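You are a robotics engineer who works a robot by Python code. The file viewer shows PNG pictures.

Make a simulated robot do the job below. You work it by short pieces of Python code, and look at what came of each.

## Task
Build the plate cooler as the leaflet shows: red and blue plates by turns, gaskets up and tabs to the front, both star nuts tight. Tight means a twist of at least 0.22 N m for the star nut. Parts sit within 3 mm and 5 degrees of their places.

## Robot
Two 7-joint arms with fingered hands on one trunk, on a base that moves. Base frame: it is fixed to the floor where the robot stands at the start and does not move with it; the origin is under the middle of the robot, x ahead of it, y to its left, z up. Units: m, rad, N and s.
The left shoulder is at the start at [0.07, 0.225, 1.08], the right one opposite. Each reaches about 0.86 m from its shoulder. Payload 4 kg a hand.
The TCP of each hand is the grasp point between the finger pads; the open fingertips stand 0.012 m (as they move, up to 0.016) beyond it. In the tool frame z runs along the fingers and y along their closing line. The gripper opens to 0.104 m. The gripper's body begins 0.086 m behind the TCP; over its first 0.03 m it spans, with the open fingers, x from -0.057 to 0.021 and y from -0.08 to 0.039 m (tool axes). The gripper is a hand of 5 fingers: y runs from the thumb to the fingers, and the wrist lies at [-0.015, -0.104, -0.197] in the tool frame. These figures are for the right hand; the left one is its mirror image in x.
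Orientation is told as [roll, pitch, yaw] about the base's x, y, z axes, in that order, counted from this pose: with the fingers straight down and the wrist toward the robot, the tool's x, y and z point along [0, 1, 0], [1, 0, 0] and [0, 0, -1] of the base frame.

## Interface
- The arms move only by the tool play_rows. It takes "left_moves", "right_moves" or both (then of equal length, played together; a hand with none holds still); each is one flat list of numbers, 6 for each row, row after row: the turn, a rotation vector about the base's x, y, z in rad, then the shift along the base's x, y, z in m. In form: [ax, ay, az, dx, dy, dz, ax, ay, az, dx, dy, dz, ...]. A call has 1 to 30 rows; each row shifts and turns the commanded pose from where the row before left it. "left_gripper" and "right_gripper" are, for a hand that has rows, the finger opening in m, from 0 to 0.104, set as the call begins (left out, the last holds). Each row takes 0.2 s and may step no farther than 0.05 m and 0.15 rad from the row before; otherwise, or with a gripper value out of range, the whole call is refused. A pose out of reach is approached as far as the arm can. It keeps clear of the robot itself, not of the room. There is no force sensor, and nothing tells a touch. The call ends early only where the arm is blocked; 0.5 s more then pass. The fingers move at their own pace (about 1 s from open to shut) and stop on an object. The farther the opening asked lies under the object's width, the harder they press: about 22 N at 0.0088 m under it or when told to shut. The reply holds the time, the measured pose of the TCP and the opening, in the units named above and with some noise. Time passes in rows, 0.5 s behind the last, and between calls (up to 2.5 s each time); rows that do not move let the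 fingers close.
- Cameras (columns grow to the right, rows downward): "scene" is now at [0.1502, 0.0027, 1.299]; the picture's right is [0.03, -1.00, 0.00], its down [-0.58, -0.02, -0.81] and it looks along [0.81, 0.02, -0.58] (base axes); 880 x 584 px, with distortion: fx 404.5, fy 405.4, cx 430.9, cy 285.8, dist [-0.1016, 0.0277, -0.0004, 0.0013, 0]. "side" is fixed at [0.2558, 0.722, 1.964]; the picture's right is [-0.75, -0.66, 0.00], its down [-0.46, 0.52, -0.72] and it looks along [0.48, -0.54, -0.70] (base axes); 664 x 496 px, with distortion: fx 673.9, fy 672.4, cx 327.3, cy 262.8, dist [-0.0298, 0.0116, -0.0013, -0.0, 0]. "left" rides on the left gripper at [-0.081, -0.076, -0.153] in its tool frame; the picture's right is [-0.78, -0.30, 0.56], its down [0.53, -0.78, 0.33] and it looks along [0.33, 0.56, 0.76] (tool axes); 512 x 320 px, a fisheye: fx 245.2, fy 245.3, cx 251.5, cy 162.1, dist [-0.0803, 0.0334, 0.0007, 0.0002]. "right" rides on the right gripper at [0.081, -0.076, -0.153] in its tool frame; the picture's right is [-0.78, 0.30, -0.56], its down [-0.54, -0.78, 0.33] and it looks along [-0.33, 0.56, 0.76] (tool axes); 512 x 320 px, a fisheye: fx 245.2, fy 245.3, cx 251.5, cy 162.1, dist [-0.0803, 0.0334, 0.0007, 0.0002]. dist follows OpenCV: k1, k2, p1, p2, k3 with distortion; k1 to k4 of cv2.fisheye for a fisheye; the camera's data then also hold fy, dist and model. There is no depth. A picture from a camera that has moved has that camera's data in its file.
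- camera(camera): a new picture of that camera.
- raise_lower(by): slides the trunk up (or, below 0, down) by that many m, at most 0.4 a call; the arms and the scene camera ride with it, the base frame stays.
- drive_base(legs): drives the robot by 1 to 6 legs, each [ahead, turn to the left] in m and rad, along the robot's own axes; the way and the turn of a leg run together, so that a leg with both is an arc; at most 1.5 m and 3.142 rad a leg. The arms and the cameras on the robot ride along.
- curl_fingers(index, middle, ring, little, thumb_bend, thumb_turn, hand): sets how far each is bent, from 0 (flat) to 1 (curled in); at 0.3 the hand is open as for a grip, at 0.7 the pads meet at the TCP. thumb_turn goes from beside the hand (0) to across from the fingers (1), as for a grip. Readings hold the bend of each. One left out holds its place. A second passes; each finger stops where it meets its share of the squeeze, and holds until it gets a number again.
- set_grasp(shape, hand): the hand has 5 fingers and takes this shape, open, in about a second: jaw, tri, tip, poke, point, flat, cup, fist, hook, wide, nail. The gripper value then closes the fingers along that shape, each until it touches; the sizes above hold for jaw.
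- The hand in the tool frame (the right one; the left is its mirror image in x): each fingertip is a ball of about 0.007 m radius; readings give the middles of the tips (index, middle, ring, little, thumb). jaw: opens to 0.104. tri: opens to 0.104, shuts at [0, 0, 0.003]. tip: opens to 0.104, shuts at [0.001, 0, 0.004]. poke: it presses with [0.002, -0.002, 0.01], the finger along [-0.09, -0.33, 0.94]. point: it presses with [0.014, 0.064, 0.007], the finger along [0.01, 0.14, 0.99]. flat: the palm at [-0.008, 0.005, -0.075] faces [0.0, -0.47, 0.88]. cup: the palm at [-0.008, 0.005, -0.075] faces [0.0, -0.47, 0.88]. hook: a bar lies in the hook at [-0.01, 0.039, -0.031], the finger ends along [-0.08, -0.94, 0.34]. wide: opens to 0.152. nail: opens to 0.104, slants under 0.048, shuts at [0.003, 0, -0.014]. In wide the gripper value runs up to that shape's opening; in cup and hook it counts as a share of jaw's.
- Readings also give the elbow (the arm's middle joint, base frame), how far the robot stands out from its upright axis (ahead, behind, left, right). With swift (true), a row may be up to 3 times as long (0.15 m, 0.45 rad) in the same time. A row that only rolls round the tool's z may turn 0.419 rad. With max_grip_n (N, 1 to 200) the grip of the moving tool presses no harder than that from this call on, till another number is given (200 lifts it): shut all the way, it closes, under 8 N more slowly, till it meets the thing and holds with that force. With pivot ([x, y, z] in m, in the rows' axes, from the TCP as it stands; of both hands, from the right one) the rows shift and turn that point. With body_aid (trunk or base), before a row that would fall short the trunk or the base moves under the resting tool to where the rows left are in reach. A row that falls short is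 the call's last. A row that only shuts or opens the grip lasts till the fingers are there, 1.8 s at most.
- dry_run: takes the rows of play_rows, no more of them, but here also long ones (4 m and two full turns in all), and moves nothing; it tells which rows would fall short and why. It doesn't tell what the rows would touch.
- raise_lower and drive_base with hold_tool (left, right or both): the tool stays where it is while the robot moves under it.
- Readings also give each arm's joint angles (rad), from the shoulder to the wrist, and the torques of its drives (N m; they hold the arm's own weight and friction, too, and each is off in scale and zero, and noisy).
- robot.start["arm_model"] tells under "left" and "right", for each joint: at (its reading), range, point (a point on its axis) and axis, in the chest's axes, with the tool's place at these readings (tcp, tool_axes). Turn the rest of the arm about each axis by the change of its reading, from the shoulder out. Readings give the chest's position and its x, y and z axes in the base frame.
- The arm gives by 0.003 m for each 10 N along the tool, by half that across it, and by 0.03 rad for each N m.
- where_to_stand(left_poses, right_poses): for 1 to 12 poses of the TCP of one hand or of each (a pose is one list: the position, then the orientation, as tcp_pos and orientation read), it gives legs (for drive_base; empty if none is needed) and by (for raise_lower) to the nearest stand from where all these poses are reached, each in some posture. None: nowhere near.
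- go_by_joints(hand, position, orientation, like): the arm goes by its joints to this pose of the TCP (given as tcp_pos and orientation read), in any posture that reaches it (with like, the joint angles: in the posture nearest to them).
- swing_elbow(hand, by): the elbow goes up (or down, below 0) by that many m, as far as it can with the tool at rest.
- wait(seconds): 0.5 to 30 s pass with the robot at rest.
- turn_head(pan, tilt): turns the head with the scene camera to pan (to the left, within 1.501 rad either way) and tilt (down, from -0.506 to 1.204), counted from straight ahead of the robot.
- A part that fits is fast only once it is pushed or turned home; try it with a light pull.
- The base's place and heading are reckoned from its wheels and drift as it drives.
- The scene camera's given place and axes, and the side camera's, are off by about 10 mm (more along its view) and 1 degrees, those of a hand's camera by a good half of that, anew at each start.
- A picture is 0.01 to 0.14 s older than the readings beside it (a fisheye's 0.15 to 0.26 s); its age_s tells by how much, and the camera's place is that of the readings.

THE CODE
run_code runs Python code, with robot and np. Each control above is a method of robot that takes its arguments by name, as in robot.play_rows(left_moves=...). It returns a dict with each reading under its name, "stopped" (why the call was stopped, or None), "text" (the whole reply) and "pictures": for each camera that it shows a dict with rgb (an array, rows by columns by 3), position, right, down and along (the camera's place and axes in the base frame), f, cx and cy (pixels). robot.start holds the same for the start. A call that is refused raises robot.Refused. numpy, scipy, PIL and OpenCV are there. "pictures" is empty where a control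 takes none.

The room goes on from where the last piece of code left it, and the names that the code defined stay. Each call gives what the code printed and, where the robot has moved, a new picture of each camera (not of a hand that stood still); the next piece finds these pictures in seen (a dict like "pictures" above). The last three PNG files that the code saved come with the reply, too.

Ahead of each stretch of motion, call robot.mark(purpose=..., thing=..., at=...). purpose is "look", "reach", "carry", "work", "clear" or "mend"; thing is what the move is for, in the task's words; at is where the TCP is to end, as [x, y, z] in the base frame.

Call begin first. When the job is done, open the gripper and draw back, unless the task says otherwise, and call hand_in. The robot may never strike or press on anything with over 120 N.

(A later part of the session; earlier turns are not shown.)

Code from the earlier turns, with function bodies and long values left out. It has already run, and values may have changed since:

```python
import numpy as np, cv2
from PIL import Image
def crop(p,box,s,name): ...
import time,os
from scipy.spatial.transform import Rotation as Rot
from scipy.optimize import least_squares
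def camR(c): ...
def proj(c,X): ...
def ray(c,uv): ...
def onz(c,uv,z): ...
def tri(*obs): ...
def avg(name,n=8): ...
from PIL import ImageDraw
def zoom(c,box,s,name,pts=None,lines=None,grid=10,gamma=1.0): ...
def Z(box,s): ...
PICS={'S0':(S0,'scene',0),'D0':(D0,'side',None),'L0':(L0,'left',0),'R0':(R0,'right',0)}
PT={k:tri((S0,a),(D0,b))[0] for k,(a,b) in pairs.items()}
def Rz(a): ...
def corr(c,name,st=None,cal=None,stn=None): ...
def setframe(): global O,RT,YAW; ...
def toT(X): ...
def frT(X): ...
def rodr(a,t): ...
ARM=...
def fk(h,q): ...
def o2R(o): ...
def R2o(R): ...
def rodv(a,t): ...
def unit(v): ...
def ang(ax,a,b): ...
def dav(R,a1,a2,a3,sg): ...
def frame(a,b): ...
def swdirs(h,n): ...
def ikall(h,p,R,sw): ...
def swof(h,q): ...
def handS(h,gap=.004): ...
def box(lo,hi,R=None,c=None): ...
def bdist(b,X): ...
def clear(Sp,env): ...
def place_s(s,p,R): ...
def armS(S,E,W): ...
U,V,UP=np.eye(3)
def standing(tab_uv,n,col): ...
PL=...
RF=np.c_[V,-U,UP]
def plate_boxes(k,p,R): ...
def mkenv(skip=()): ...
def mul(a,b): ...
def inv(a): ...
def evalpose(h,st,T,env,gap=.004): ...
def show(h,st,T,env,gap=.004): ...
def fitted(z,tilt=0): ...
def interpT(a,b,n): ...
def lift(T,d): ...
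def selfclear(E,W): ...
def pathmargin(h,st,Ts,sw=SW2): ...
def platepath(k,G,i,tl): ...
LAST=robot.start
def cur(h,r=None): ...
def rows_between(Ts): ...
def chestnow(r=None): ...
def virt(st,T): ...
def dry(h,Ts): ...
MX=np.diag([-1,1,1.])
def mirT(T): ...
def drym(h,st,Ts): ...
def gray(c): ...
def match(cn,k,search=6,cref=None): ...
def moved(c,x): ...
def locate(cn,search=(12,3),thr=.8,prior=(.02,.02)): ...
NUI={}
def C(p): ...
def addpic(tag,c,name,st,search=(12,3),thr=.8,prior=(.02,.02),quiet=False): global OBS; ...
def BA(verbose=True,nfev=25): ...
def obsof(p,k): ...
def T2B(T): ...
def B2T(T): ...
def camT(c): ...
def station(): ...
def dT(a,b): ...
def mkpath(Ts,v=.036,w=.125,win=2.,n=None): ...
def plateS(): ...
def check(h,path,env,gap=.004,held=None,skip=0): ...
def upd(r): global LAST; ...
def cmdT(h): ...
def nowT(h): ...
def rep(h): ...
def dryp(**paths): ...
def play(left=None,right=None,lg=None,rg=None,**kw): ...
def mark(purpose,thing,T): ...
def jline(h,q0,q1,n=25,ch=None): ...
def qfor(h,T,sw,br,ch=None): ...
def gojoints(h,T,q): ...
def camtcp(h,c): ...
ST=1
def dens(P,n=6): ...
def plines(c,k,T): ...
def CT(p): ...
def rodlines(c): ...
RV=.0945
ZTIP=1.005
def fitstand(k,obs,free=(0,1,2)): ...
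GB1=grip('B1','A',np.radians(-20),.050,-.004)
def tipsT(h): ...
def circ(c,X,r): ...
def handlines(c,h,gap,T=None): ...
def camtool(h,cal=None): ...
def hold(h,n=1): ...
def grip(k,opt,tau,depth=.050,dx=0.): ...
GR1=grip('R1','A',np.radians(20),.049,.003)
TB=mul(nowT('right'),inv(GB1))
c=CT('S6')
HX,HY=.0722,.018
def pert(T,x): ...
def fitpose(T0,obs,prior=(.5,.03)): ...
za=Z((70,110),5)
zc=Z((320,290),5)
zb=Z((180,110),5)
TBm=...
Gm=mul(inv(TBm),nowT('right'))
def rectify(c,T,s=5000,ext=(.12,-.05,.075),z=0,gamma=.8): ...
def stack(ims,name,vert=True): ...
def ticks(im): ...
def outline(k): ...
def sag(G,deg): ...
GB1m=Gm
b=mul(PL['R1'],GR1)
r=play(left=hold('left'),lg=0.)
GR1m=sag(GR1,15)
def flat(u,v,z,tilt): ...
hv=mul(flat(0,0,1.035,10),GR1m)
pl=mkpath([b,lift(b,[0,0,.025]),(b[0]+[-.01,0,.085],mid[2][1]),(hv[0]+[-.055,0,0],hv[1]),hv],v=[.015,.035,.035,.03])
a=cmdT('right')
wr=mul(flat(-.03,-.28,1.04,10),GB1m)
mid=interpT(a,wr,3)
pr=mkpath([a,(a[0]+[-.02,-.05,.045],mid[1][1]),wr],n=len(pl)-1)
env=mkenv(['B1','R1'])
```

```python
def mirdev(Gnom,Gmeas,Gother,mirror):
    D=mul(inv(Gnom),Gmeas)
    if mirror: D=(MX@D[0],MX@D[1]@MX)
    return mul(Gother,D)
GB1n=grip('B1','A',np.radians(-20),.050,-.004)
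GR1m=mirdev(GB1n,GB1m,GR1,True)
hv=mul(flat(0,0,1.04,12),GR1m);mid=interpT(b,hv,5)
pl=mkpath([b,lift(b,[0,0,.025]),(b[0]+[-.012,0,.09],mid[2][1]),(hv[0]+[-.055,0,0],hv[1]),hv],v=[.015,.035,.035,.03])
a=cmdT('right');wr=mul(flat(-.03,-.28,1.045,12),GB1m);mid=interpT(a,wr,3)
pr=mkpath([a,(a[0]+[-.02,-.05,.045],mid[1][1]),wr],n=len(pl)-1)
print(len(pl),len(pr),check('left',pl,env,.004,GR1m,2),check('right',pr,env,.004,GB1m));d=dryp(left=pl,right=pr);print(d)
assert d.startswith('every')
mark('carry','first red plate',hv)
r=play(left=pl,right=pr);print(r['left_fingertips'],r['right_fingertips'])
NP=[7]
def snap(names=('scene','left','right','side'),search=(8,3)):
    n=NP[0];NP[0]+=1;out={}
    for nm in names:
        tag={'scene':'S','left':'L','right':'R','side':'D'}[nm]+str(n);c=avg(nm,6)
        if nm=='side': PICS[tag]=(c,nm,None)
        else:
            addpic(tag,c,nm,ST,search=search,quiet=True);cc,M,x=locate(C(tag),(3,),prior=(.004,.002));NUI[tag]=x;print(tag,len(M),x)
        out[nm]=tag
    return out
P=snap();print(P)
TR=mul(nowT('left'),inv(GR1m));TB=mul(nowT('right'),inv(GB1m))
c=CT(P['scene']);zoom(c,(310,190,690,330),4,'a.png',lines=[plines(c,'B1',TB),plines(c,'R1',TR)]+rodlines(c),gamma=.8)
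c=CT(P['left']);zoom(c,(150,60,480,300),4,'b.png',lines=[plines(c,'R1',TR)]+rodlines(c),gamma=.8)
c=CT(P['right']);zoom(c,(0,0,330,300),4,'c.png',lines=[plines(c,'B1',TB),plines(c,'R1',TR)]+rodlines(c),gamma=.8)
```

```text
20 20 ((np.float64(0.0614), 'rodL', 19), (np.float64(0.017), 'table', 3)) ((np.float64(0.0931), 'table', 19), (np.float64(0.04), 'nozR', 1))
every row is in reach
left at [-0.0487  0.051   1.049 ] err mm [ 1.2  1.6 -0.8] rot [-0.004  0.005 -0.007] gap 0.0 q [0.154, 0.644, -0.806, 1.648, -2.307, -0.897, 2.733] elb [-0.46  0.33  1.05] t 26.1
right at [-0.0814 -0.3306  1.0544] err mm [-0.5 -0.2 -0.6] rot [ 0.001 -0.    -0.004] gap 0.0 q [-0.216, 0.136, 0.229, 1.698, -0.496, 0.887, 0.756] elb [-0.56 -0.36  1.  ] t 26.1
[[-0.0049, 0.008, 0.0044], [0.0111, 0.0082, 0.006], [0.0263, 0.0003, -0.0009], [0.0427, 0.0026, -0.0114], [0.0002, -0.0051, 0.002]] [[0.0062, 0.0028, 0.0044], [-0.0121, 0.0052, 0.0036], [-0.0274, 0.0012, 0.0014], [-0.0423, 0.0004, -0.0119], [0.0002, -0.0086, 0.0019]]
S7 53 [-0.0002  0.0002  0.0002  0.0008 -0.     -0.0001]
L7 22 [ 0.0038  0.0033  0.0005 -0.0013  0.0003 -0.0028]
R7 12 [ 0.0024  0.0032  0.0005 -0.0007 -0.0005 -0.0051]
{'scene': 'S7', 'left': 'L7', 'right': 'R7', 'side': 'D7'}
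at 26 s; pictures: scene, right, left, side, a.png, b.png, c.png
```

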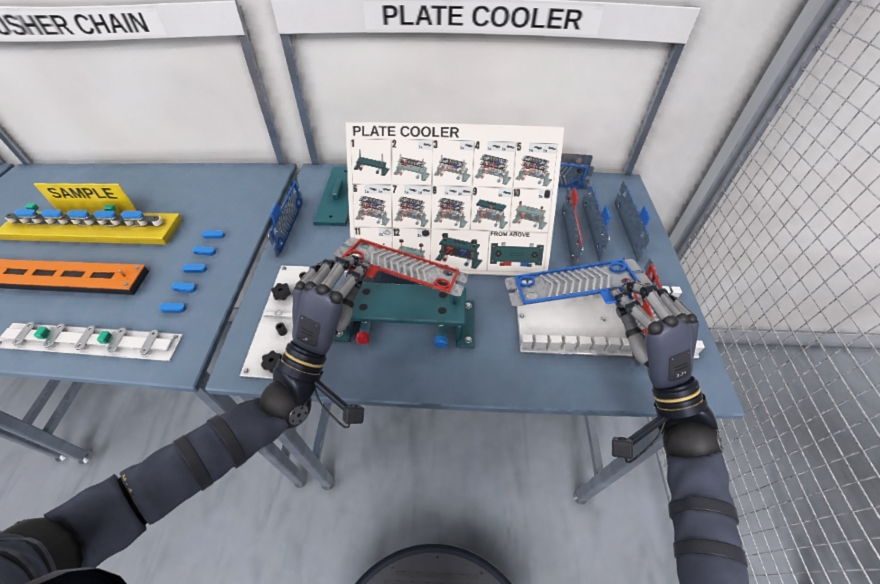

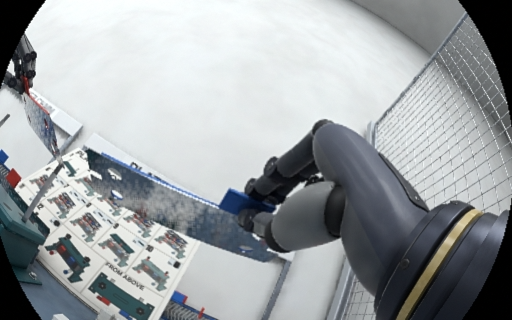

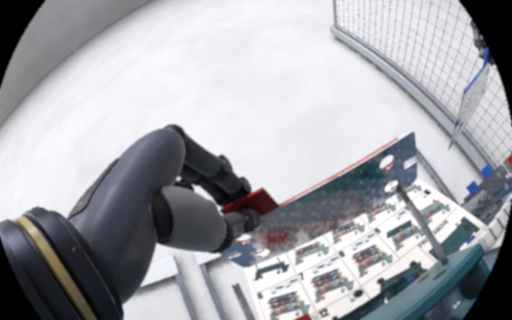

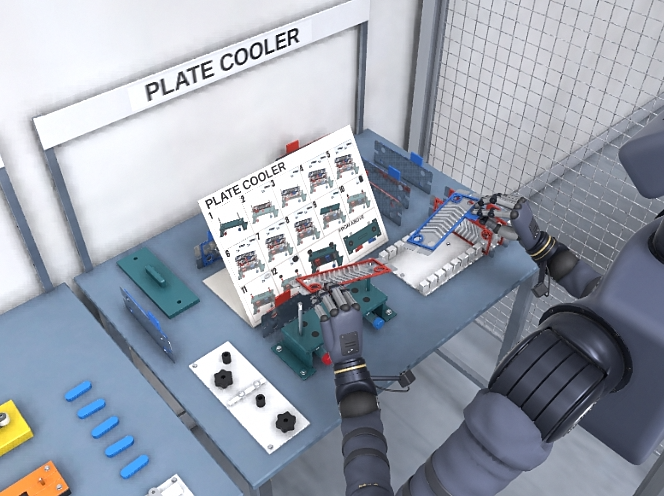

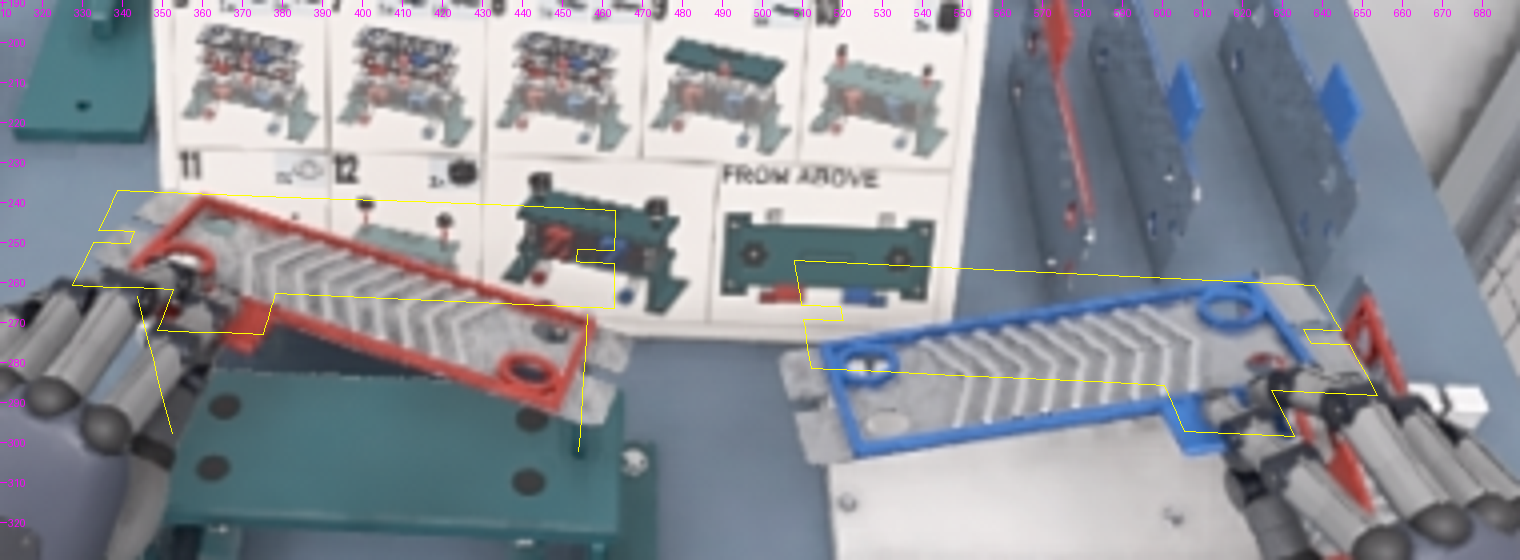

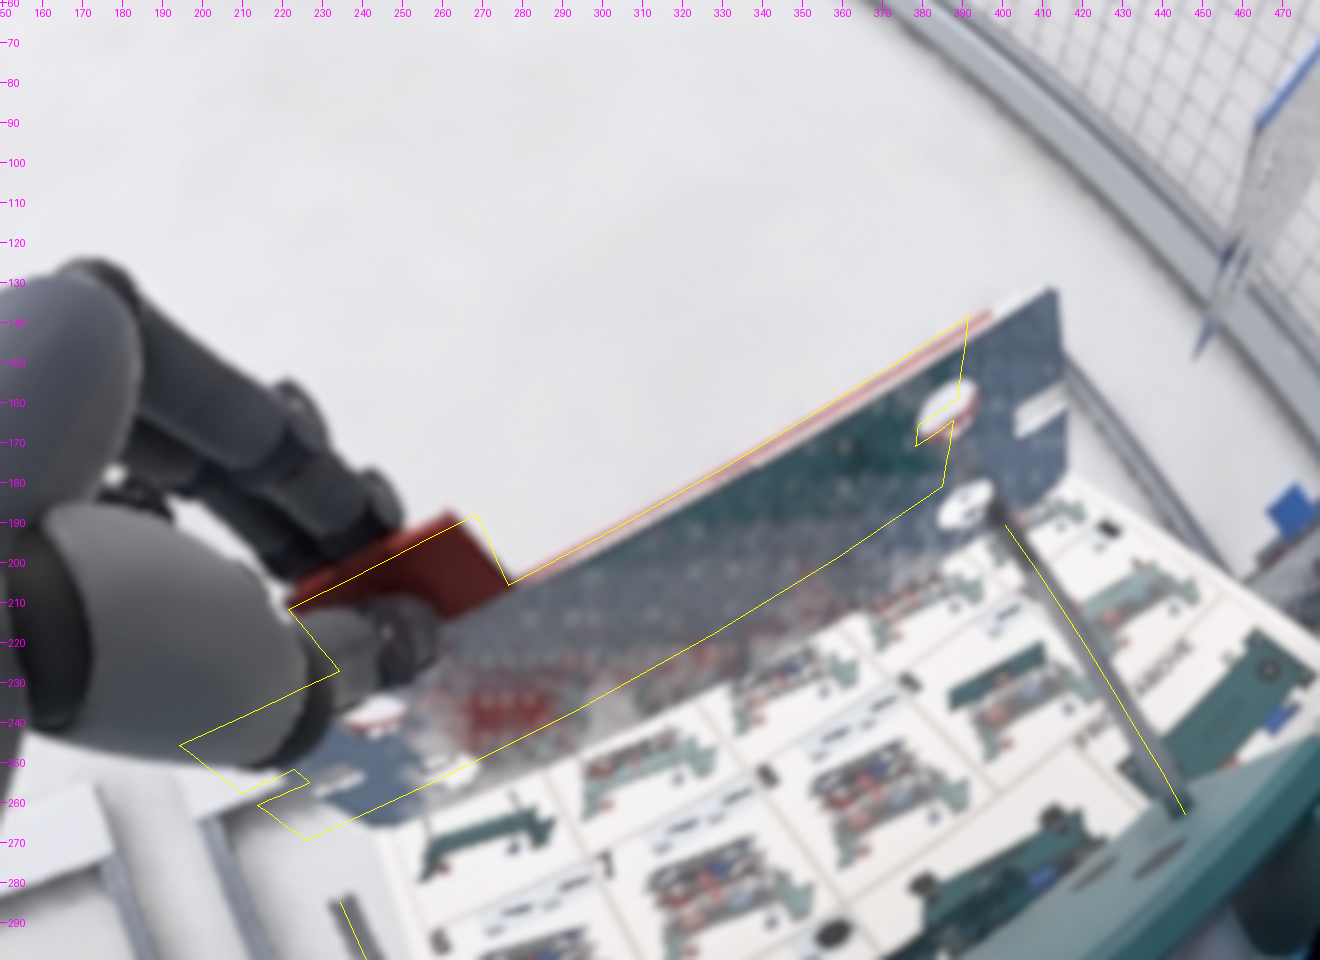

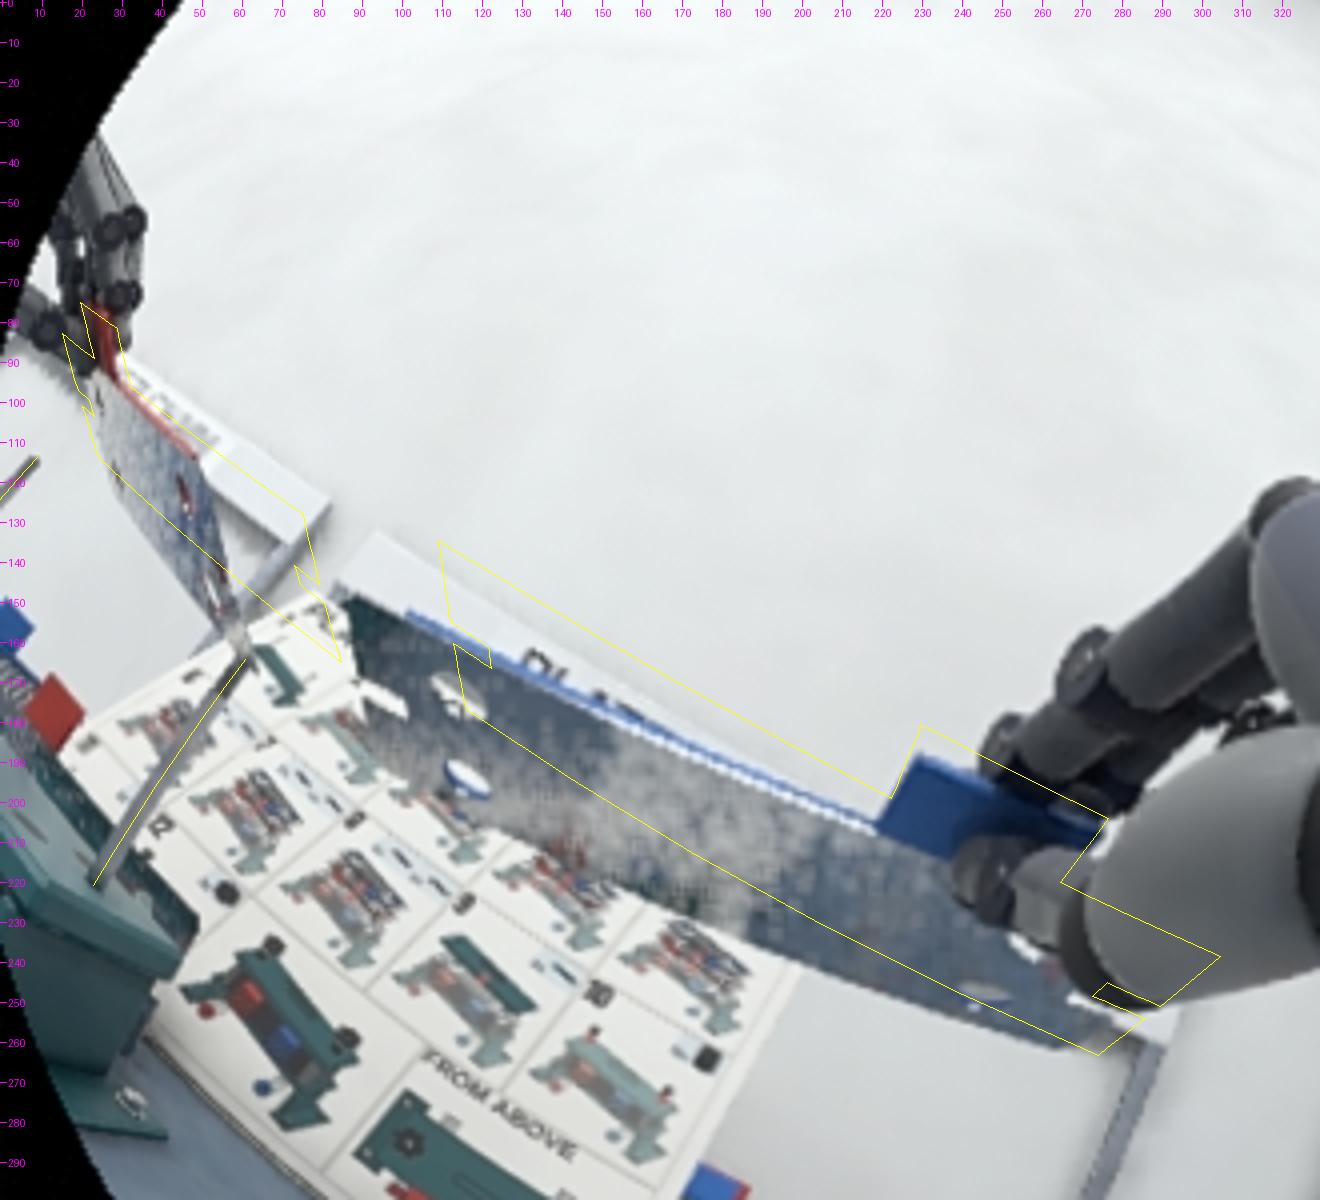

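```python
za=Z((310,190),4);zb=Z((150,60),4);zc=Z((0,0),4)
TRm=fitpose(TR,[('S7',(-HX,HY,.002),za(527,373)),('S7',(-HX,-HY,0),za(551,331)),('S7',(HX,-HY,0),za(220,227)),('L7',(-HX,HY,0),zb(948,408)),('L7',(-HX,-HY,0),zb(965,505)),('L7',(HX,HY,0),zb(372,717)),('L7',(.025,.0615,0),zb(450,515)),('R7',(-HX,HY,0),zc(186,497)),('R7',(HX,HY,0),zc(100,400))])
TBm=fitpose(TB,[('S7',(HX,-HY,.002),za(866,367)),('S7',(HX,HY,0),za(886,423)),('S7',(-HX,-HY,.002),za(1232,308)),('R7',(HX,HY,0),zc(458,697)),('R7',(HX,-HY,0),zc(467,779)),('R7',(-HX,-HY,0),zc(985,997)),('R7',(-.025,.0615,0),zc(917,757))])
def desc(T): return T[0],(Rot.from_matrix(T[1]@RF.T).as_rotvec()*57.3).round(1)
for n,T,h,G in(('R',TRm,'left',GR1),('B',TBm,'right',GB1n)):
    Gm=mul(inv(T),nowT(h));print(n,desc(T),'dev in tool',(Rot.from_matrix(Gm[1].T@G[1]).as_rotvec()*57.3).round(1));print(np.array(LAST[h+'_fingertips'])@Gm[1].T+Gm[0])
print('right tip in plate frame',mul(inv(TRm),(np.array([0,-RV,ZTIP]),np.eye(3)))[0])
def rect2(tags,T,k,name,z=0):
    ims=[]
    for t in tags:
        im=rectify(CT(t),T,s=4000,ext=(.125,-.05,.07),z=z);d=ImageDraw.Draw(im);f=im.info['f'];d.line(f(outline(k)),fill=(255,255,0))
        for x in(HX,-HX):
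            for y in(HY,-HY): d.ellipse(f([(x+.007,y+.007),(x-.007,y-.007)]),outline=(255,255,0))
        d.text((5,5),t,fill=(255,0,255));ims.append(im)
    stack(ims,name)
rect2(['S7','L7','D7'],TRm,'R1','a.png');rect2(['S7','R7','D7'],TBm,'B1','b.png')
c=CT('R7');zoom(c,(0,60,110,190),9,'c.png',gamma=.8)
```

```text
[[0.2, -0.5], [-0.7, 0.6], [-0.3, 0.0], [0.1, 0.2], [0.3, -0.0], [-0.4, -0.1], [0.6, 0.4], [0.6, -1.1], [0.5, 0.0]]
[[0.4, -0.5], [0.4, 0.2], [-0.4, 0.2], [0.3, -0.5], [-0.5, 0.6], [0.1, -0.3], [-0.2, 0.1]]
R (array([-0.0154, -0.0056,  1.0265]), array([  8.9,  19.9, -13.8])) dev in tool [ 18.9 -12.7  -3.1]
[[ 0.043   0.0491  0.0085]
 [ 0.0586  0.0457  0.0094]
 [ 0.0744  0.0477 -0.    ]
 [ 0.092   0.0563 -0.001 ]
 [ 0.048   0.0464 -0.0046]]
B (array([-0.0382, -0.2781,  1.0287]), array([-10.1,  14.7,   5.8])) dev in tool [15.   5.2  0.5]
[[-0.0434  0.0505  0.0081]
 [-0.0614  0.0471  0.0101]
 [-0.0765  0.0443  0.0057]
 [-0.0941  0.0527  0.0014]
 [-0.049   0.0484 -0.0036]]
right tip in plate frame [-0.0837 -0.04    0.0019]
at 26 s; pictures: a.png, b.png, c.png
```

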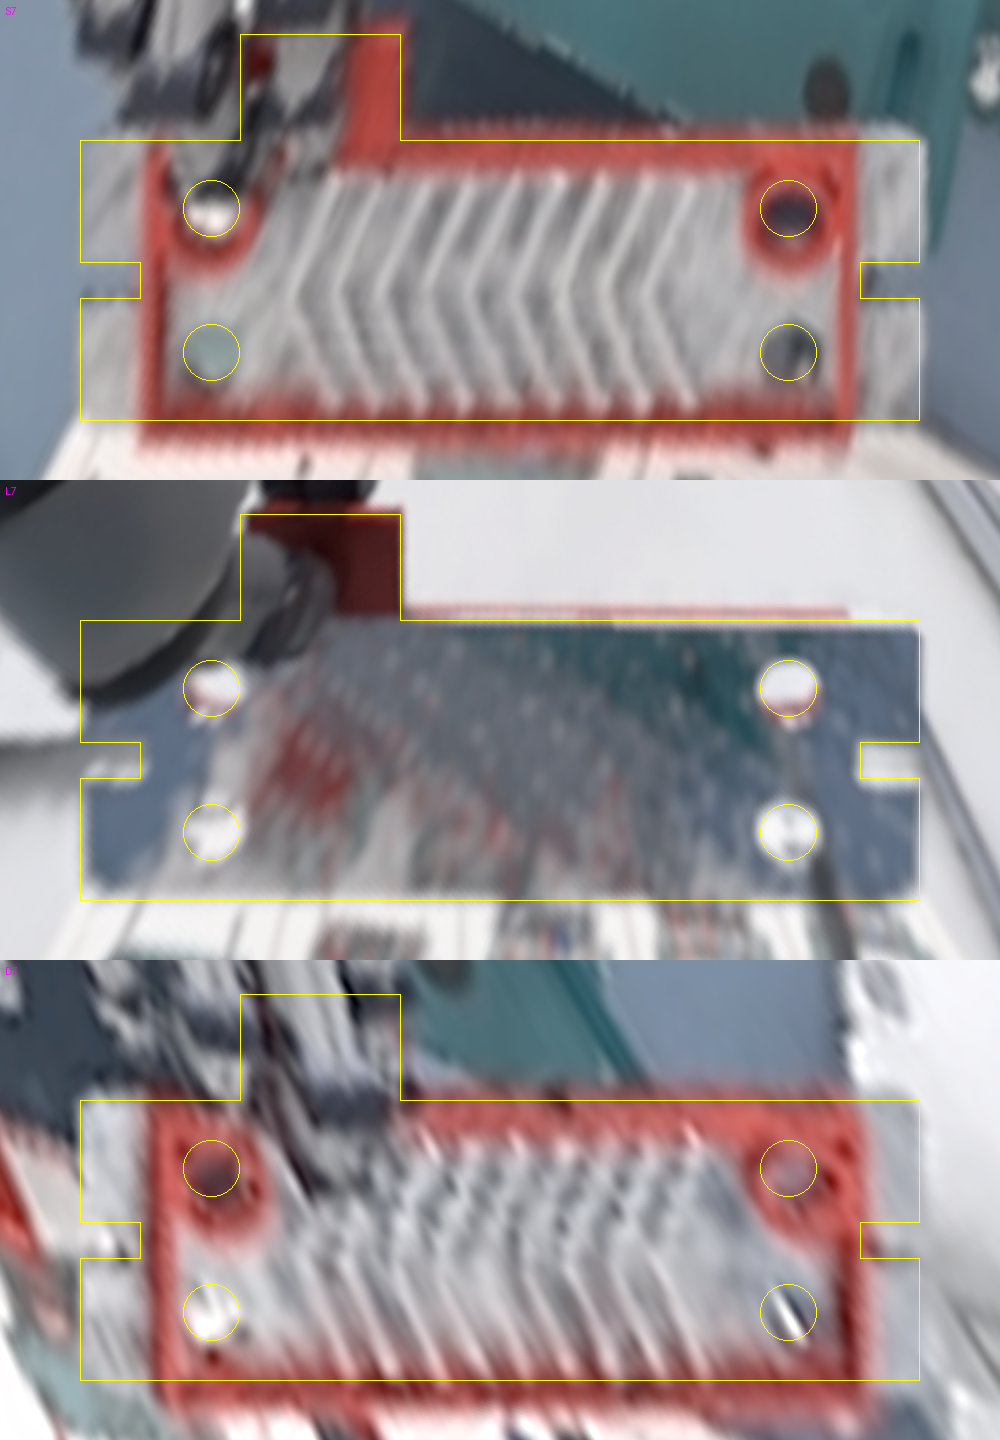

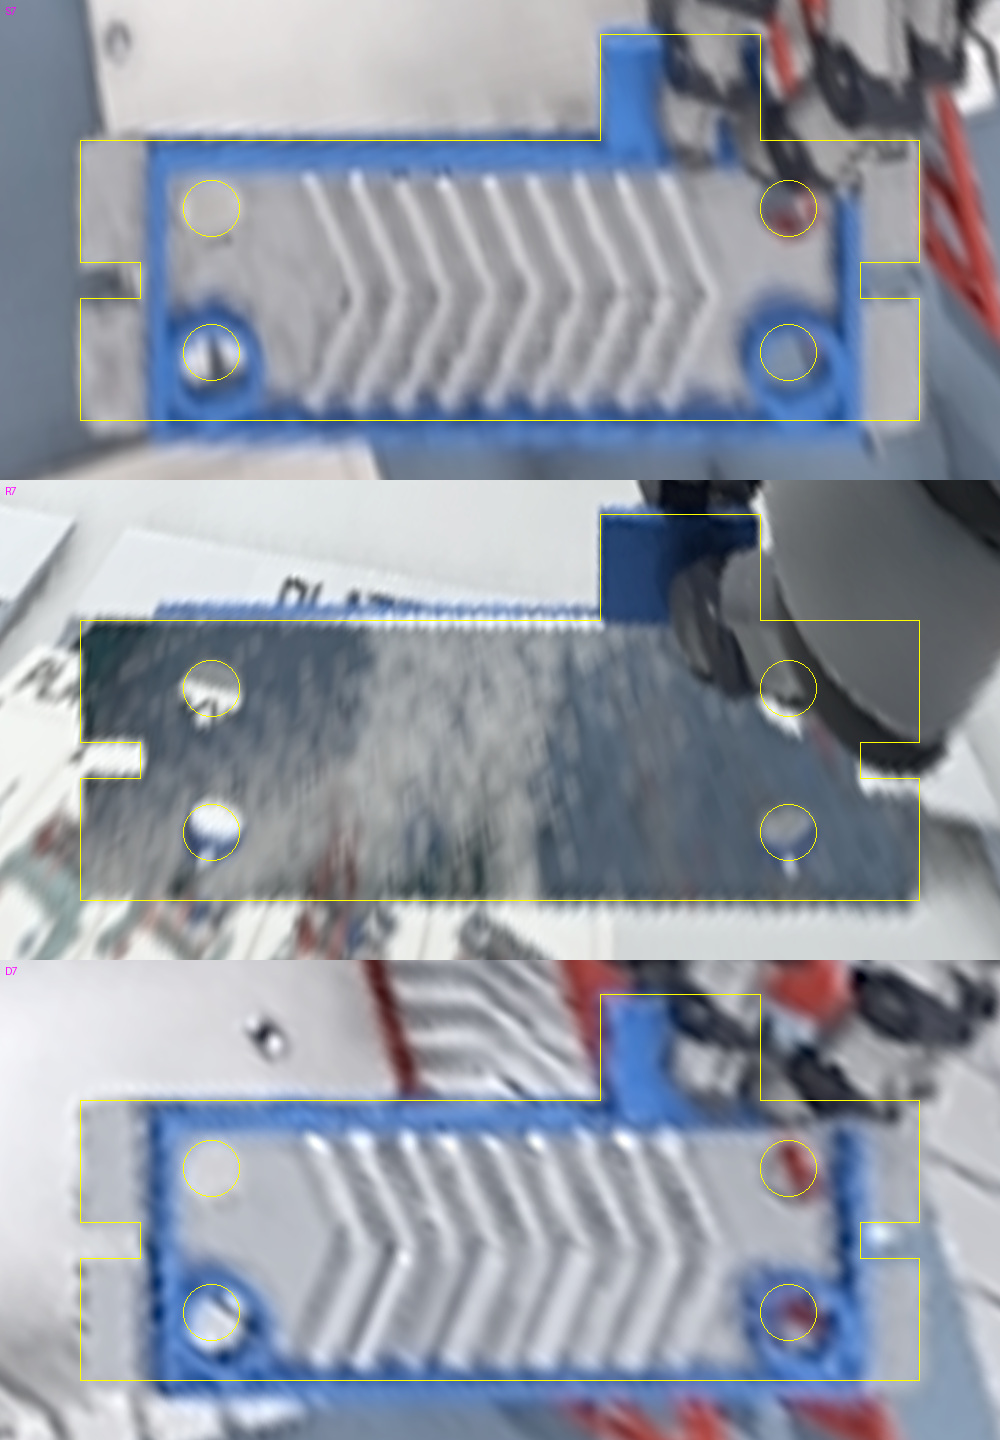

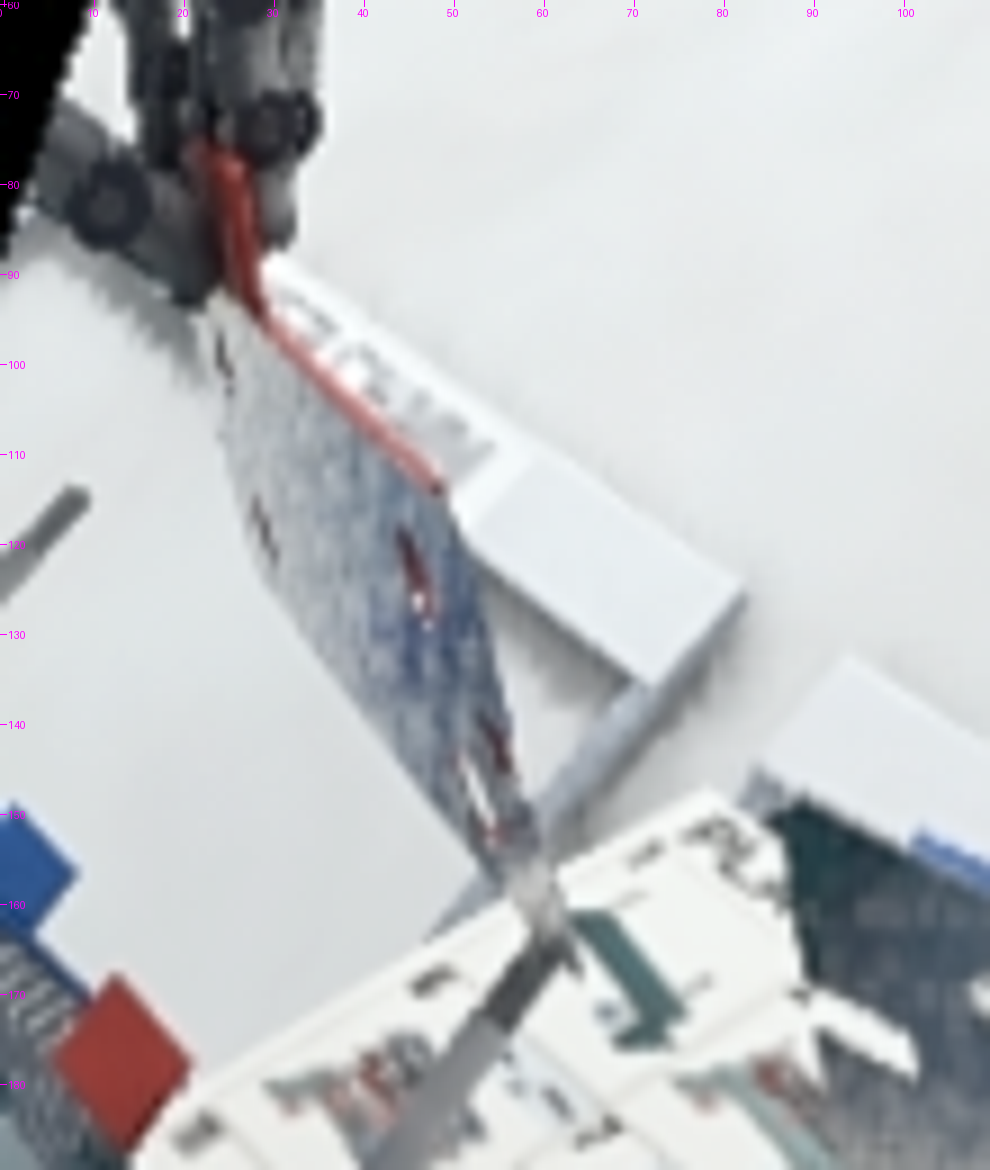

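```python
src=r'''
from scipy.ndimage import map_coordinates,gaussian_filter
TS,TG=.0015,.004
def edgemodel(k):
    s=.045 if k[0]=='R' else -.045;E=[]   # x,y,nx,ny,kind(0 sheet,1 gasket,2 tab)
    def seg(a,b,n,kind,step=.003):
        for p in np.linspace(a,b,max(2,int(np.linalg.norm(np.subtract(a,b))/step)+1)): E.append((*p,*n,kind))
    seg((-.085,-.035),(.085,-.035),(0,-1),1,.005);seg((-.085,.035),(s-.023,.035),(0,1),1,.005);seg((s+.023,.035),(.085,.035),(0,1),1,.005)
    for g in(1,-1):
        seg((g*.105,.007),(g*.105,.029),(g,0),0,.002);seg((g*.105,-.007),(g*.105,-.029),(g,0),0,.002)
        seg((g*.093,.0045),(g*.103,.0045),(0,-1),0,.0015);seg((g*.093,-.0045),(g*.103,-.0045),(0,1),0,.0015)
        seg((g*.092,-.035),(g*.099,-.035),(0,-1),0);seg((g*.092,.035),(g*.099,.035),(0,1),0)
        seg((s+g*.02,.039),(s+g*.02,.058),(g,0),2)
        for y in(HY,-HY):
            for a in np.arange(0,6.28,.35): E.append((g*HX+.0072*np.cos(a),y+.0072*np.sin(a),-np.cos(a),-np.sin(a),3))
    return np.array(E)
def occl(c,X,hands):
    o=np.zeros(len(X),bool);d=X-c['position'];L=np.linalg.norm(d,axis=1);d=d/L[:,None]
    for S in hands:
        w=S[:,:3]-c['position'];ok=np.linalg.norm(w,axis=1)>S[:,3]+.012;w=w[ok];r=S[ok,3]
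        t=d@w.T;o|=(((w*w).sum(1)[None]-t*t<(r*1.05)**2)&(t>0)&(t<L[:,None]+.003)).any(1)
    return o
def handsnow(): return [place_s(handS(h,LAST[h+'_finger_gap']+.003),*nowT(h)) for h in ARM]
def active(c,k,T,hands,ts=None,tg=None):
    E=edgemodel(k);cp=T[1].T@(c['position']-T[0]);above=cp[2]>0
    v=np.c_[cp[0]-E[:,0],cp[1]-E[:,1]];face=(v*E[:,2:4]).sum(1)/abs(cp[2])
    ok=face<.25
    if above: ok&=E[:,4]!=3
    P=np.c_[E[:,:2],np.zeros(len(E))];zs=np.where(above,np.where(E[:,4]==0,1,2),0);P[:,2]=np.choose(zs,[0,TS,TG])
    X=P@T[1].T+T[0];uv=proj(c,X);H,W=c['rgb'].shape[:2]
    ok&=~occl(c,X,hands)&(uv[:,0]>4)&(uv[:,1]>4)&(uv[:,0]<W-5)&(uv[:,1]<H-5)
    return P[ok],np.c_[-E[ok,3],E[ok,2],np.zeros(ok.sum())],zs[ok]
def fimg(c):
    if '_f' not in c: c['_f']=np.sqrt(c['rgb'].astype(np.float32)/255)*255
    return c['_f']
def samp(im,uv):
    s=uv.shape[:-1];uv=uv.reshape(-1,2).astype(np.float32);n=len(uv);m=-(-n//1000)*1000;q=np.zeros((m,2),np.float32);q[:n]=uv;q=q.reshape(-1,1000,2)
    o=cv2.remap(im,q[...,0],q[...,1],cv2.INTER_CUBIC);return o.reshape(m,-1)[:n].reshape(*s,-1)
def normals(c,P,Tn,T):
    X=P@T[1].T+T[0];uv=proj(c,X);t=unit(proj(c,X+1e-4*Tn@T[1].T)-uv);return uv,t,np.c_[-t[:,1],t[:,0]]
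def findedges(c,P,Tn,T,rng):
    uv,t,n=normals(c,P,Tn,T);ds=np.arange(-rng,rng+.01,.1);im=fimg(c)
    prof=lambda o:np.mean([samp(im,uv[:,None]+(ds[None,:,None]+o)*n[:,None]+a*t[:,None]) for a in(-.7,0,.7)],0)
    g=np.linalg.norm(prof(.6)-prof(-.6),axis=-1);pk=(g[:,1:-1]>g[:,2:])&(g[:,1:-1]>=g[:,:-2])
    sc=np.where(pk,g[:,1:-1]*np.exp(-(ds[1:-1]/rng)**2),0);j=sc.argmax(1)+1;st=np.where(sc.max(1)>0,g[np.arange(len(g)),j],0)
    return uv+ds[j][:,None]*n,n,st
def pinchT(h):
    f=np.array(LAST[h+'_fingertips']);c=(f[4]+(2*f[0]+f[1])/3)/2;T=nowT(h);return T[0]+T[1]@c
def coarse(k,T0,tags,piv,span=(16,16,16),hands=None,seed=0):
    hands=handsnow() if hands is None else hands;rg=np.random.default_rng(seed);D=[]
    s=.045 if k[0]=='R' else -.045
    Gp=np.array([(x,y,TG) for x in np.linspace(-.085,.085,18) for y in(-.0325,.0325)]+[(x,y,TG) for x in(-.0865,.0865) for y in np.linspace(-.03,.03,9)])
    for t in tags:
        c=CT(t);c['_f']=fimg(PICS[t][0]);P,Tn,_=active(c,k,T0,hands);a=c['rgb'].astype(np.float32)
        col=np.clip(((a[...,0]-a[...,1]) if k[0]=='R' else(a[...,2]-a[...,0]-.25*a[...,1]))/(a.sum(-1)/3+30)*1.6,0,1)
        G=Gp[~occl(c,Gp@T0[1].T+T0[0],hands)] if (T0[1].T@(c['position']-T0[0]))[2]>0 else None
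        D.append((c,P,normals(c,P,Tn,T0)[2] if len(P) else None,G,col))
    def Tof(x): R=Rot.from_rotvec(x[:3]).as_matrix();return piv+R@(T0[0]-piv)+x[3:],R@T0[1]
    mu=np.zeros(6);Cv=np.diag(np.r_[np.radians(span)/2,[.002]*3]**2);sd0=np.sqrt(np.diag(Cv))
    for it,(N,bl) in enumerate([(3000,2.5),(1200,2),(800,1.5),(600,1.2),(600,1),(500,.8),(500,.7),(400,.7)]):
        x=rg.multivariate_normal(mu,Cv,N);R=Rot.from_rotvec(x[:,:3]).as_matrix();pp=piv+R@(T0[0]-piv)+x[:,3:];RR=R@T0[1];sc=-.004*((x/sd0)**2).sum(1)
        for c,P,n,G,col in D:
            pr=lambda Q:proj(c,(np.einsum('nij,mj->nmi',RR,Q)+pp[:,None]).reshape(-1,3)).reshape(N,-1,2)
            if len(P)>10:
                im=cv2.GaussianBlur(c['_f'],(0,0),bl*.7);uv=pr(P);d=np.linalg.norm(samp(im,uv+n*bl)-samp(im,uv-n*bl),axis=-1);sc+=np.tanh(d/50).mean(1)*min(1,len(P)/80)
            if G is not None and len(G)>5: sc+=samp(cv2.GaussianBlur(col,(0,0),bl*.8),pr(G))[...,0].mean(1)*1.5
        e=x[np.argsort(-sc)[:30]];mu=e.mean(0);Cv=np.cov(e.T)*1.6+np.diag((sd0*.02)**2)
    return Tof(mu)
def edgefit(k,T0,tags,hands=None,free=False,rngs=(2.5,1.8,1.3,1.2),prior=(.1,.005)):
    hands=handsnow() if hands is None else hands;T=T0;th=np.array([0,TS,TG])
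    for rng in rngs:
        D=[]
        for t in tags:
            c=CT(t);c['_f']=fimg(PICS[t][0]);P,Tn,zs=active(c,k,T,hands)
            if len(P)<5: continue
            P[:,2]=th[zs];q,n,st=findedges(c,P,Tn,T,rng);ok=st>7;D.append((c,P[ok],zs[ok],q[ok],n[ok],np.clip(st[ok]/25,0,1),t))
        def f(x,split=False):
            p,R=pert(T,x[:6]);z=np.r_[0,x[6:]] if free else th;r=[]
            for c,P,zs,q,n,w,t in D: P=P.copy();P[:,2]=z[zs];r.append(((proj(c,P@R.T+p)-q)*n).sum(1)*w/.3)
            if split: return r
            return np.concatenate(r+[x[:3]/prior[0],x[3:6]/prior[1],(x[6:]-[TS,TG])/.003])
        s=least_squares(f,np.r_[np.zeros(6),th[1:]],loss='cauchy',f_scale=1.5,x_scale=.002);T1=pert(T,s.x[:6]);rr=f(s.x,True);T=T1
        if free: th=np.r_[0,s.x[6:]]
    print('edgefit',[(d[6],len(r),round(float(np.median(np.abs(r))*.3),2)) for d,r in zip(D,rr)],th[1:] if free else '','sd',np.sqrt(np.diag(np.linalg.inv(s.jac.T@s.jac)))[:6])
    return T
def rect2(tags,T,k,name,rods=True):
    ims=[]
    for t in tags:
        c=CT(t);cp=T[1].T@(c['position']-T[0]);z=TS if cp[2]>0 else 0
        im=rectify(c,T,s=4000,ext=(.125,-.045,.065),z=z);d=ImageDraw.Draw(im);f=im.info['f'];d.line(f(outline(k)),fill=(255,255,0))
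        for x in(HX,-HX):
            for y in(HY,-HY): d.ellipse(f([(x+.0072,y+.0072),(x-.0072,y-.0072)]),outline=(255,255,0))
        if rods:
            for g in(1,-1):
                L=(np.array([[0,g*RV,ZTIP],[0,g*RV,ZTIP-.02]])-T[0])@T[1];L=cp+(L-cp)*((z-cp[2])/(L[:,2]-cp[2]))[:,None];d.line(f(L),fill=(0,255,0))
        d.text((5,5),t,fill=(255,0,255));ims.append(im)
    stack(ims,name)
'''
open('lib4.py','w').write(src);exec(src)
BA()
t0=time.time()
Tc=coarse('B1',TB,['S7','R7','D7'],pinchT('right'));print(desc(Tc),desc(TBm),time.time()-t0)
TBe=edgefit('B1',Tc,['S7','R7','D7'],free=True);print(desc(TBe))
print(desc(edgefit('B1',Tc,['R7'])))
Tc=coarse('R1',TR,['S7','L7','D7'],pinchT('left'),span=(24,24,24));print(desc(Tc),desc(TRm))
TRe=edgefit('R1',Tc,['S7','L7','D7','R7'],free=True);print(desc(TRe))
print(desc(edgefit('R1',Tc,['L7'])))
rect2(['S7','L7','D7'],TRe,'R1','a.png');rect2(['S7','R7','D7'],TBe,'B1','b.png')
```

```text
S4 53 rms 0.06 [-0.0001  0.0002  0.0001 -0.0002  0.0001  0.0002]
R5 24 rms 0.06 [ 0.0016 -0.0027 -0.0009  0.0003  0.0009  0.0006]
R6 23 rms 0.11 [-0.0009 -0.0003  0.0009 -0.0005 -0.0002 -0.0007]
L6 17 rms 0.27 [-0.0005 -0.0016 -0.0001 -0.0001  0.0004  0.0004]
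S6 51 rms 0.06 [-0.0002 -0.0001  0.      0.      0.     -0.0002]
S7 53 rms 0.06 [ 0.0001  0.0001  0.0001  0.0004  0.     -0.0001]
L7 25 rms 0.17 [ 0.0004  0.0009  0.0002 -0.0002 -0.0003 -0.0003]
R7 28 rms 0.07 [ 0.0014  0.0037 -0.0004 -0.0001 -0.0003 -0.0009]
scene [-0.0049 -0.0016  0.0059  0.0001  0.0072  0.0068] +- [0.0019 0.0017 0.0016 0.0013 0.0013 0.0015]
side [-0.0015  0.016   0.0075  0.0056 -0.0046 -0.0018] +- [0.002  0.0019 0.0018 0.0027 0.0029 0.0029]
left [ 0.0126  0.0044  0.0072  0.002  -0.0009 -0.0025] +- [0.0021 0.0018 0.0018 0.0006 0.0006 0.0009]
right [ 0.      0.005  -0.0034  0.0003 -0.0008 -0.0058] +- [0.0019 0.0017 0.0018 0.0006 0.0006 0.0009]
{1: array([ 0.0009, -0.0003,  0.0006])} O [ 0.8453 -0.0102  0.9144] +- [0.0011 0.0009 0.0009] -7.981214471230893
(array([-0.0389, -0.2771,  1.0309]), array([-9.6, 13.9,  6.1])) (array([-0.0382, -0.2781,  1.0287]), array([-10.1,  14.7,   5.8])) 2.032827377319336
edgefit [('S7', 99, 0.13), ('R7', 110, 0.18), ('D7', 74, 0.18)] [0.0012 0.0014] sd [0.0008 0.0021 0.0011 0.0002 0.0001 0.0001]
(array([-0.0378, -0.277 ,  1.0314]), array([-9.7, 14.7,  5.8]))
edgefit [('R7', 106, 0.19)]  sd [0.0012 0.0026 0.0022 0.0003 0.0001 0.0001]
(array([-0.0376, -0.2771,  1.0315]), array([-9.7, 14.7,  5.7]))
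(array([-0.0169, -0.005 ,  1.0282]), array([  8.6,  18.7, -13.7])) (array([-0.0154, -0.0056,  1.0265]), array([  8.9,  19.9, -13.8]))
edgefit [('S7', 103, 0.15), ('L7', 99, 0.28), ('D7', 81, 0.2), ('R7', 114, 0.27)] [0.0002 0.0025] sd [0.001  0.0023 0.0012 0.0002 0.0001 0.0001]
(array([-0.0152, -0.0059,  1.029 ]), array([  9. ,  19.3, -13.7]))
edgefit [('L7', 105, 0.18)]  sd [0.0019 0.0036 0.0042 0.0003 0.0002 0.0001]
(array([-0.0143, -0.0049,  1.0291]), array([  9.3,  18.8, -14.8]))
at 26 s; pictures: a.png, b.png
```

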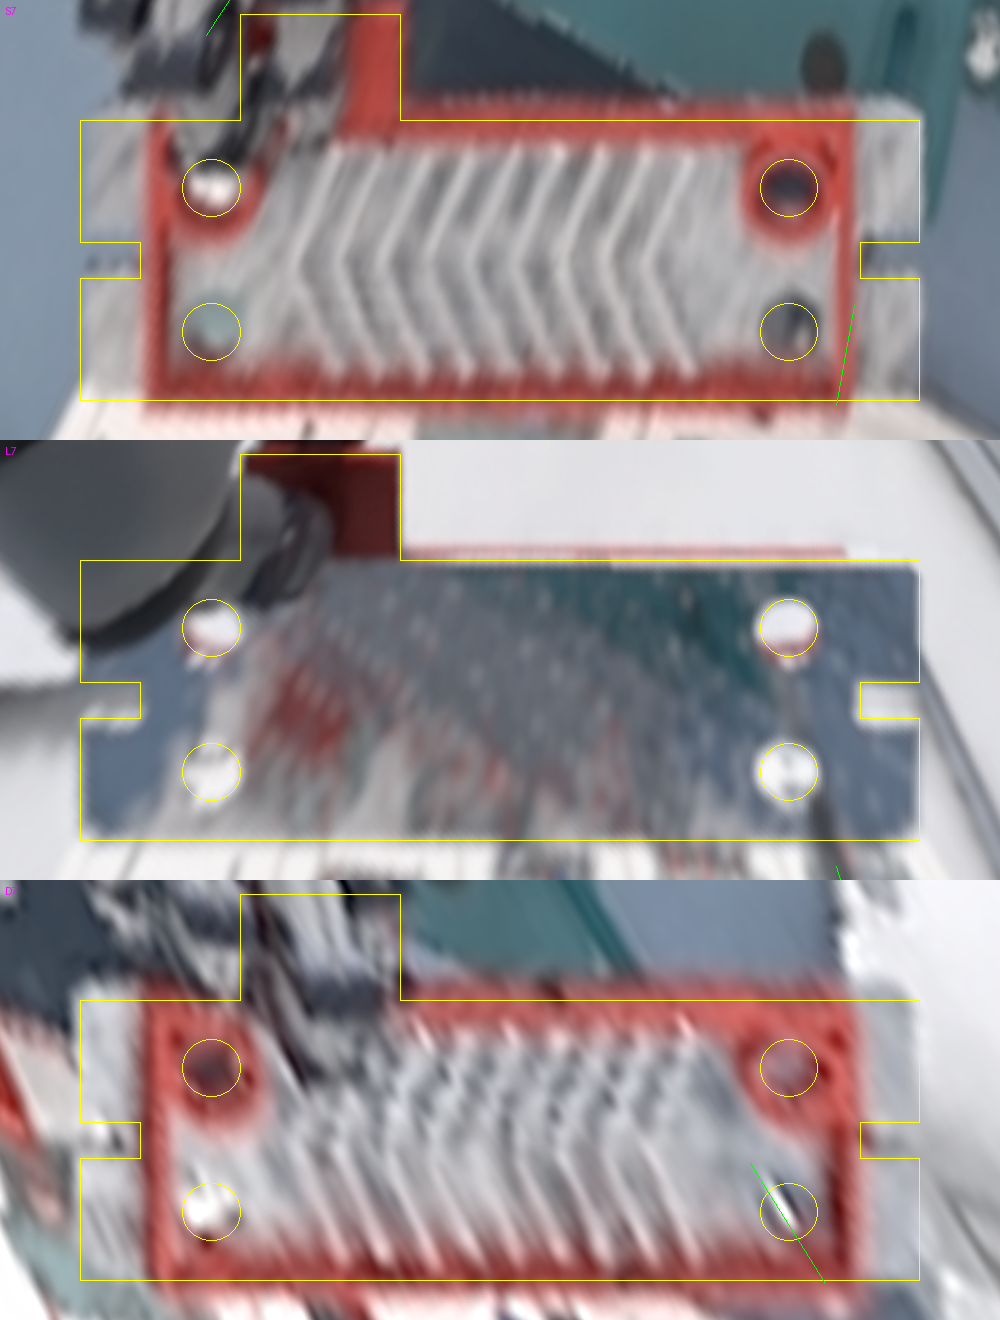

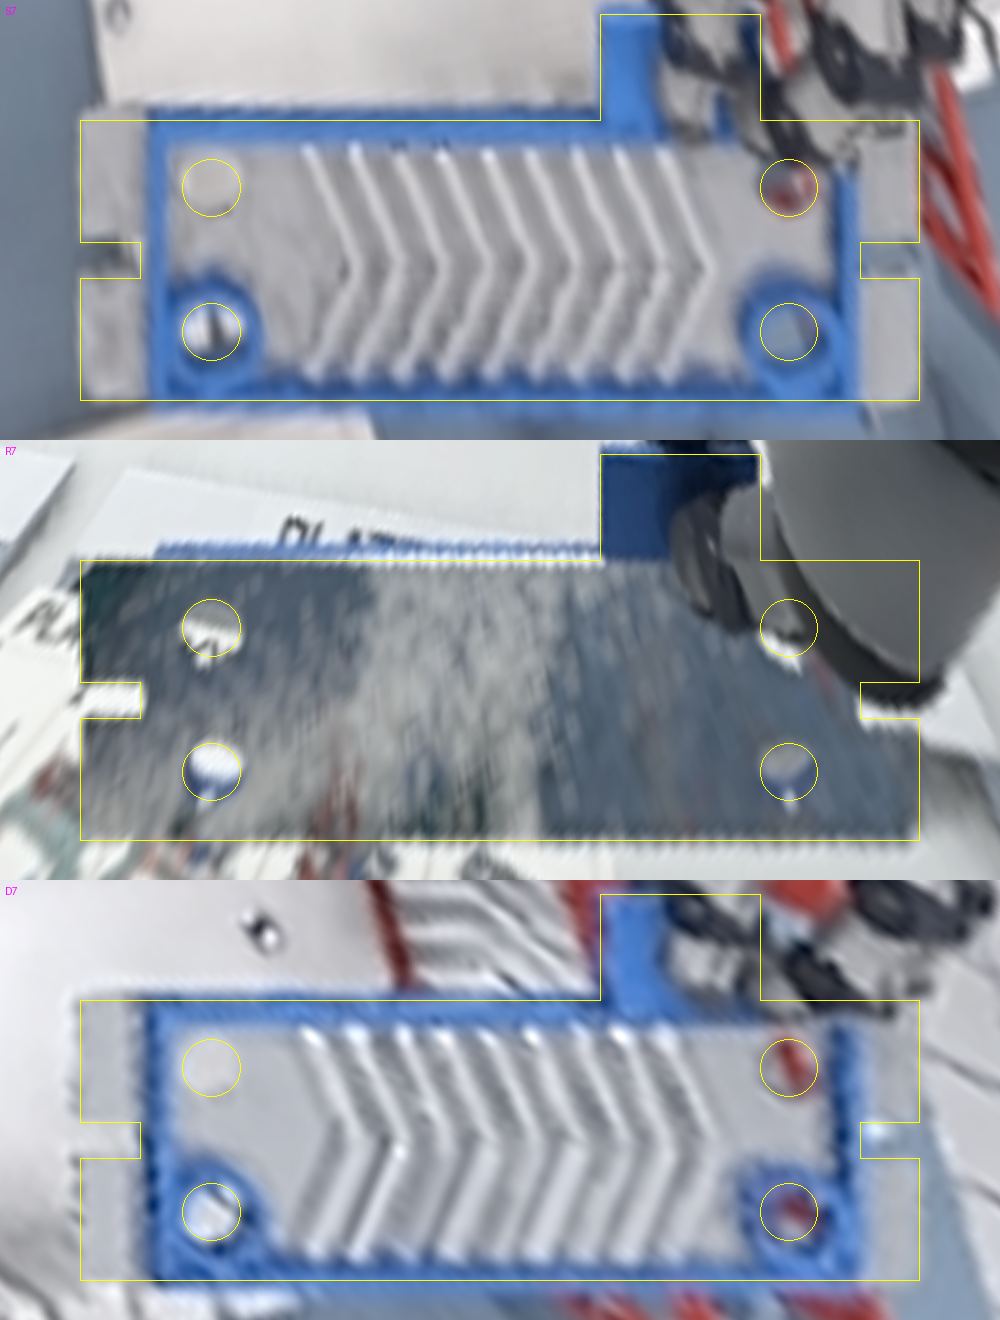

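```python
src=r'''
def toT(X): return (np.array(X)-[O[0],O[1],O[2]-.911])@RT
def frT(X): return np.array(X)@RT.T+[O[0],O[1],O[2]-.911]
def rodfit(tags,g,x0=None,zs=np.arange(.95,.99,.002),verbose=True):
    x=np.array([0,g*RV,.003]) if x0 is None else np.array(x0)
    def sil(c,x):
        d=unit(np.r_[x[:2]-c['position'][:2],0]);s=np.cross(UP,d)
        return np.array([[x[0],x[1],z]+k*x[2]*s for k in(1,-1) for z in zs])
    for rng in(2,1.5,1.2):
        D=[]
        for t in tags:
            c=CT(t);c['_f']=fimg(PICS[t][0]);P=sil(c,x);uv=proj(c,P)
            if uv.min()<5 or uv[:,0].max()>c['rgb'].shape[1]-5 or uv[:,1].max()>c['rgb'].shape[0]-5: continue
            q,n,st=findedges(c,P,np.tile(UP,(len(P),1)),(np.zeros(3),np.eye(3)),rng);D.append((c,q,n,np.clip((st-5)/25,0,1),t))
        f=lambda x:np.concatenate([((proj(c,sil(c,x))-q)*n).sum(1)*w/.3 for c,q,n,w,t in D]+[(x-[0,g*RV,.003])/.003])
        x=least_squares(f,x,loss='cauchy',x_scale=.001).x
    if verbose: print(g,x,[(t,np.round(np.median((((proj(c,sil(c,x))-q)*n).sum(1)).reshape(2,-1),1),1).tolist()) for c,q,n,w,t in D])
    return x
'''
open('lib5.py','w').write(src);exec(src)
TS,TG=.001,.0025
xl=rodfit(['R3','R4','R5','R6','L4','L6','L7','S3','S0','D0','D2'],1);xr=rodfit(['R3','R4','R5','R6','R7','L3','L6','L7','S3','S0','D0','D2'],-1)
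print(toT(PT['tipL']),toT(PT['tipR']),toT(PT['trayNR']))
def cyl(c,x,z0,z1):
    t=np.linspace(0,6.3,24);ring=lambda z:proj(c,np.c_[x[0]+x[2]*np.cos(t),x[1]+x[2]*np.sin(t),0*t+z]);return [ring(z0),ring(z1)]
ims=[]
for t,x in(('R5',xr),('R6',xr),('R5',xl),('L7',xl),('R7',xr),('L6',xr),('R4',xr),('L7',xr)):
    c=CT(t);u=proj(c,[x[0],x[1],.998])[0].astype(int);ims.append(zoom(c,(u[0]-18,u[1]-20,u[0]+18,u[1]+20),10,None,lines=cyl(c,x,1.005,.99),grid=0))
stack(ims[:4],'a.png',False);stack(ims[4:],'b.png',False)
```

```text
Traceback (most recent call last):
  File "code29", line 23, in <module>
    xl=rodfit(['R3','R4','R5','R6','L4','L6','L7','S3','S0','D0','D2'],1);xr=rodfit(['R3','R4','R5','R6','R7','L3','L6','L7','S3','S0','D0','D2'],-1)
  File "code18", line 8, in CT
    def CT(p): return camT(C(p))
                           ~^^^
KeyError: 'D2'
at 26 s; pictures: none, as the robot has not moved
```

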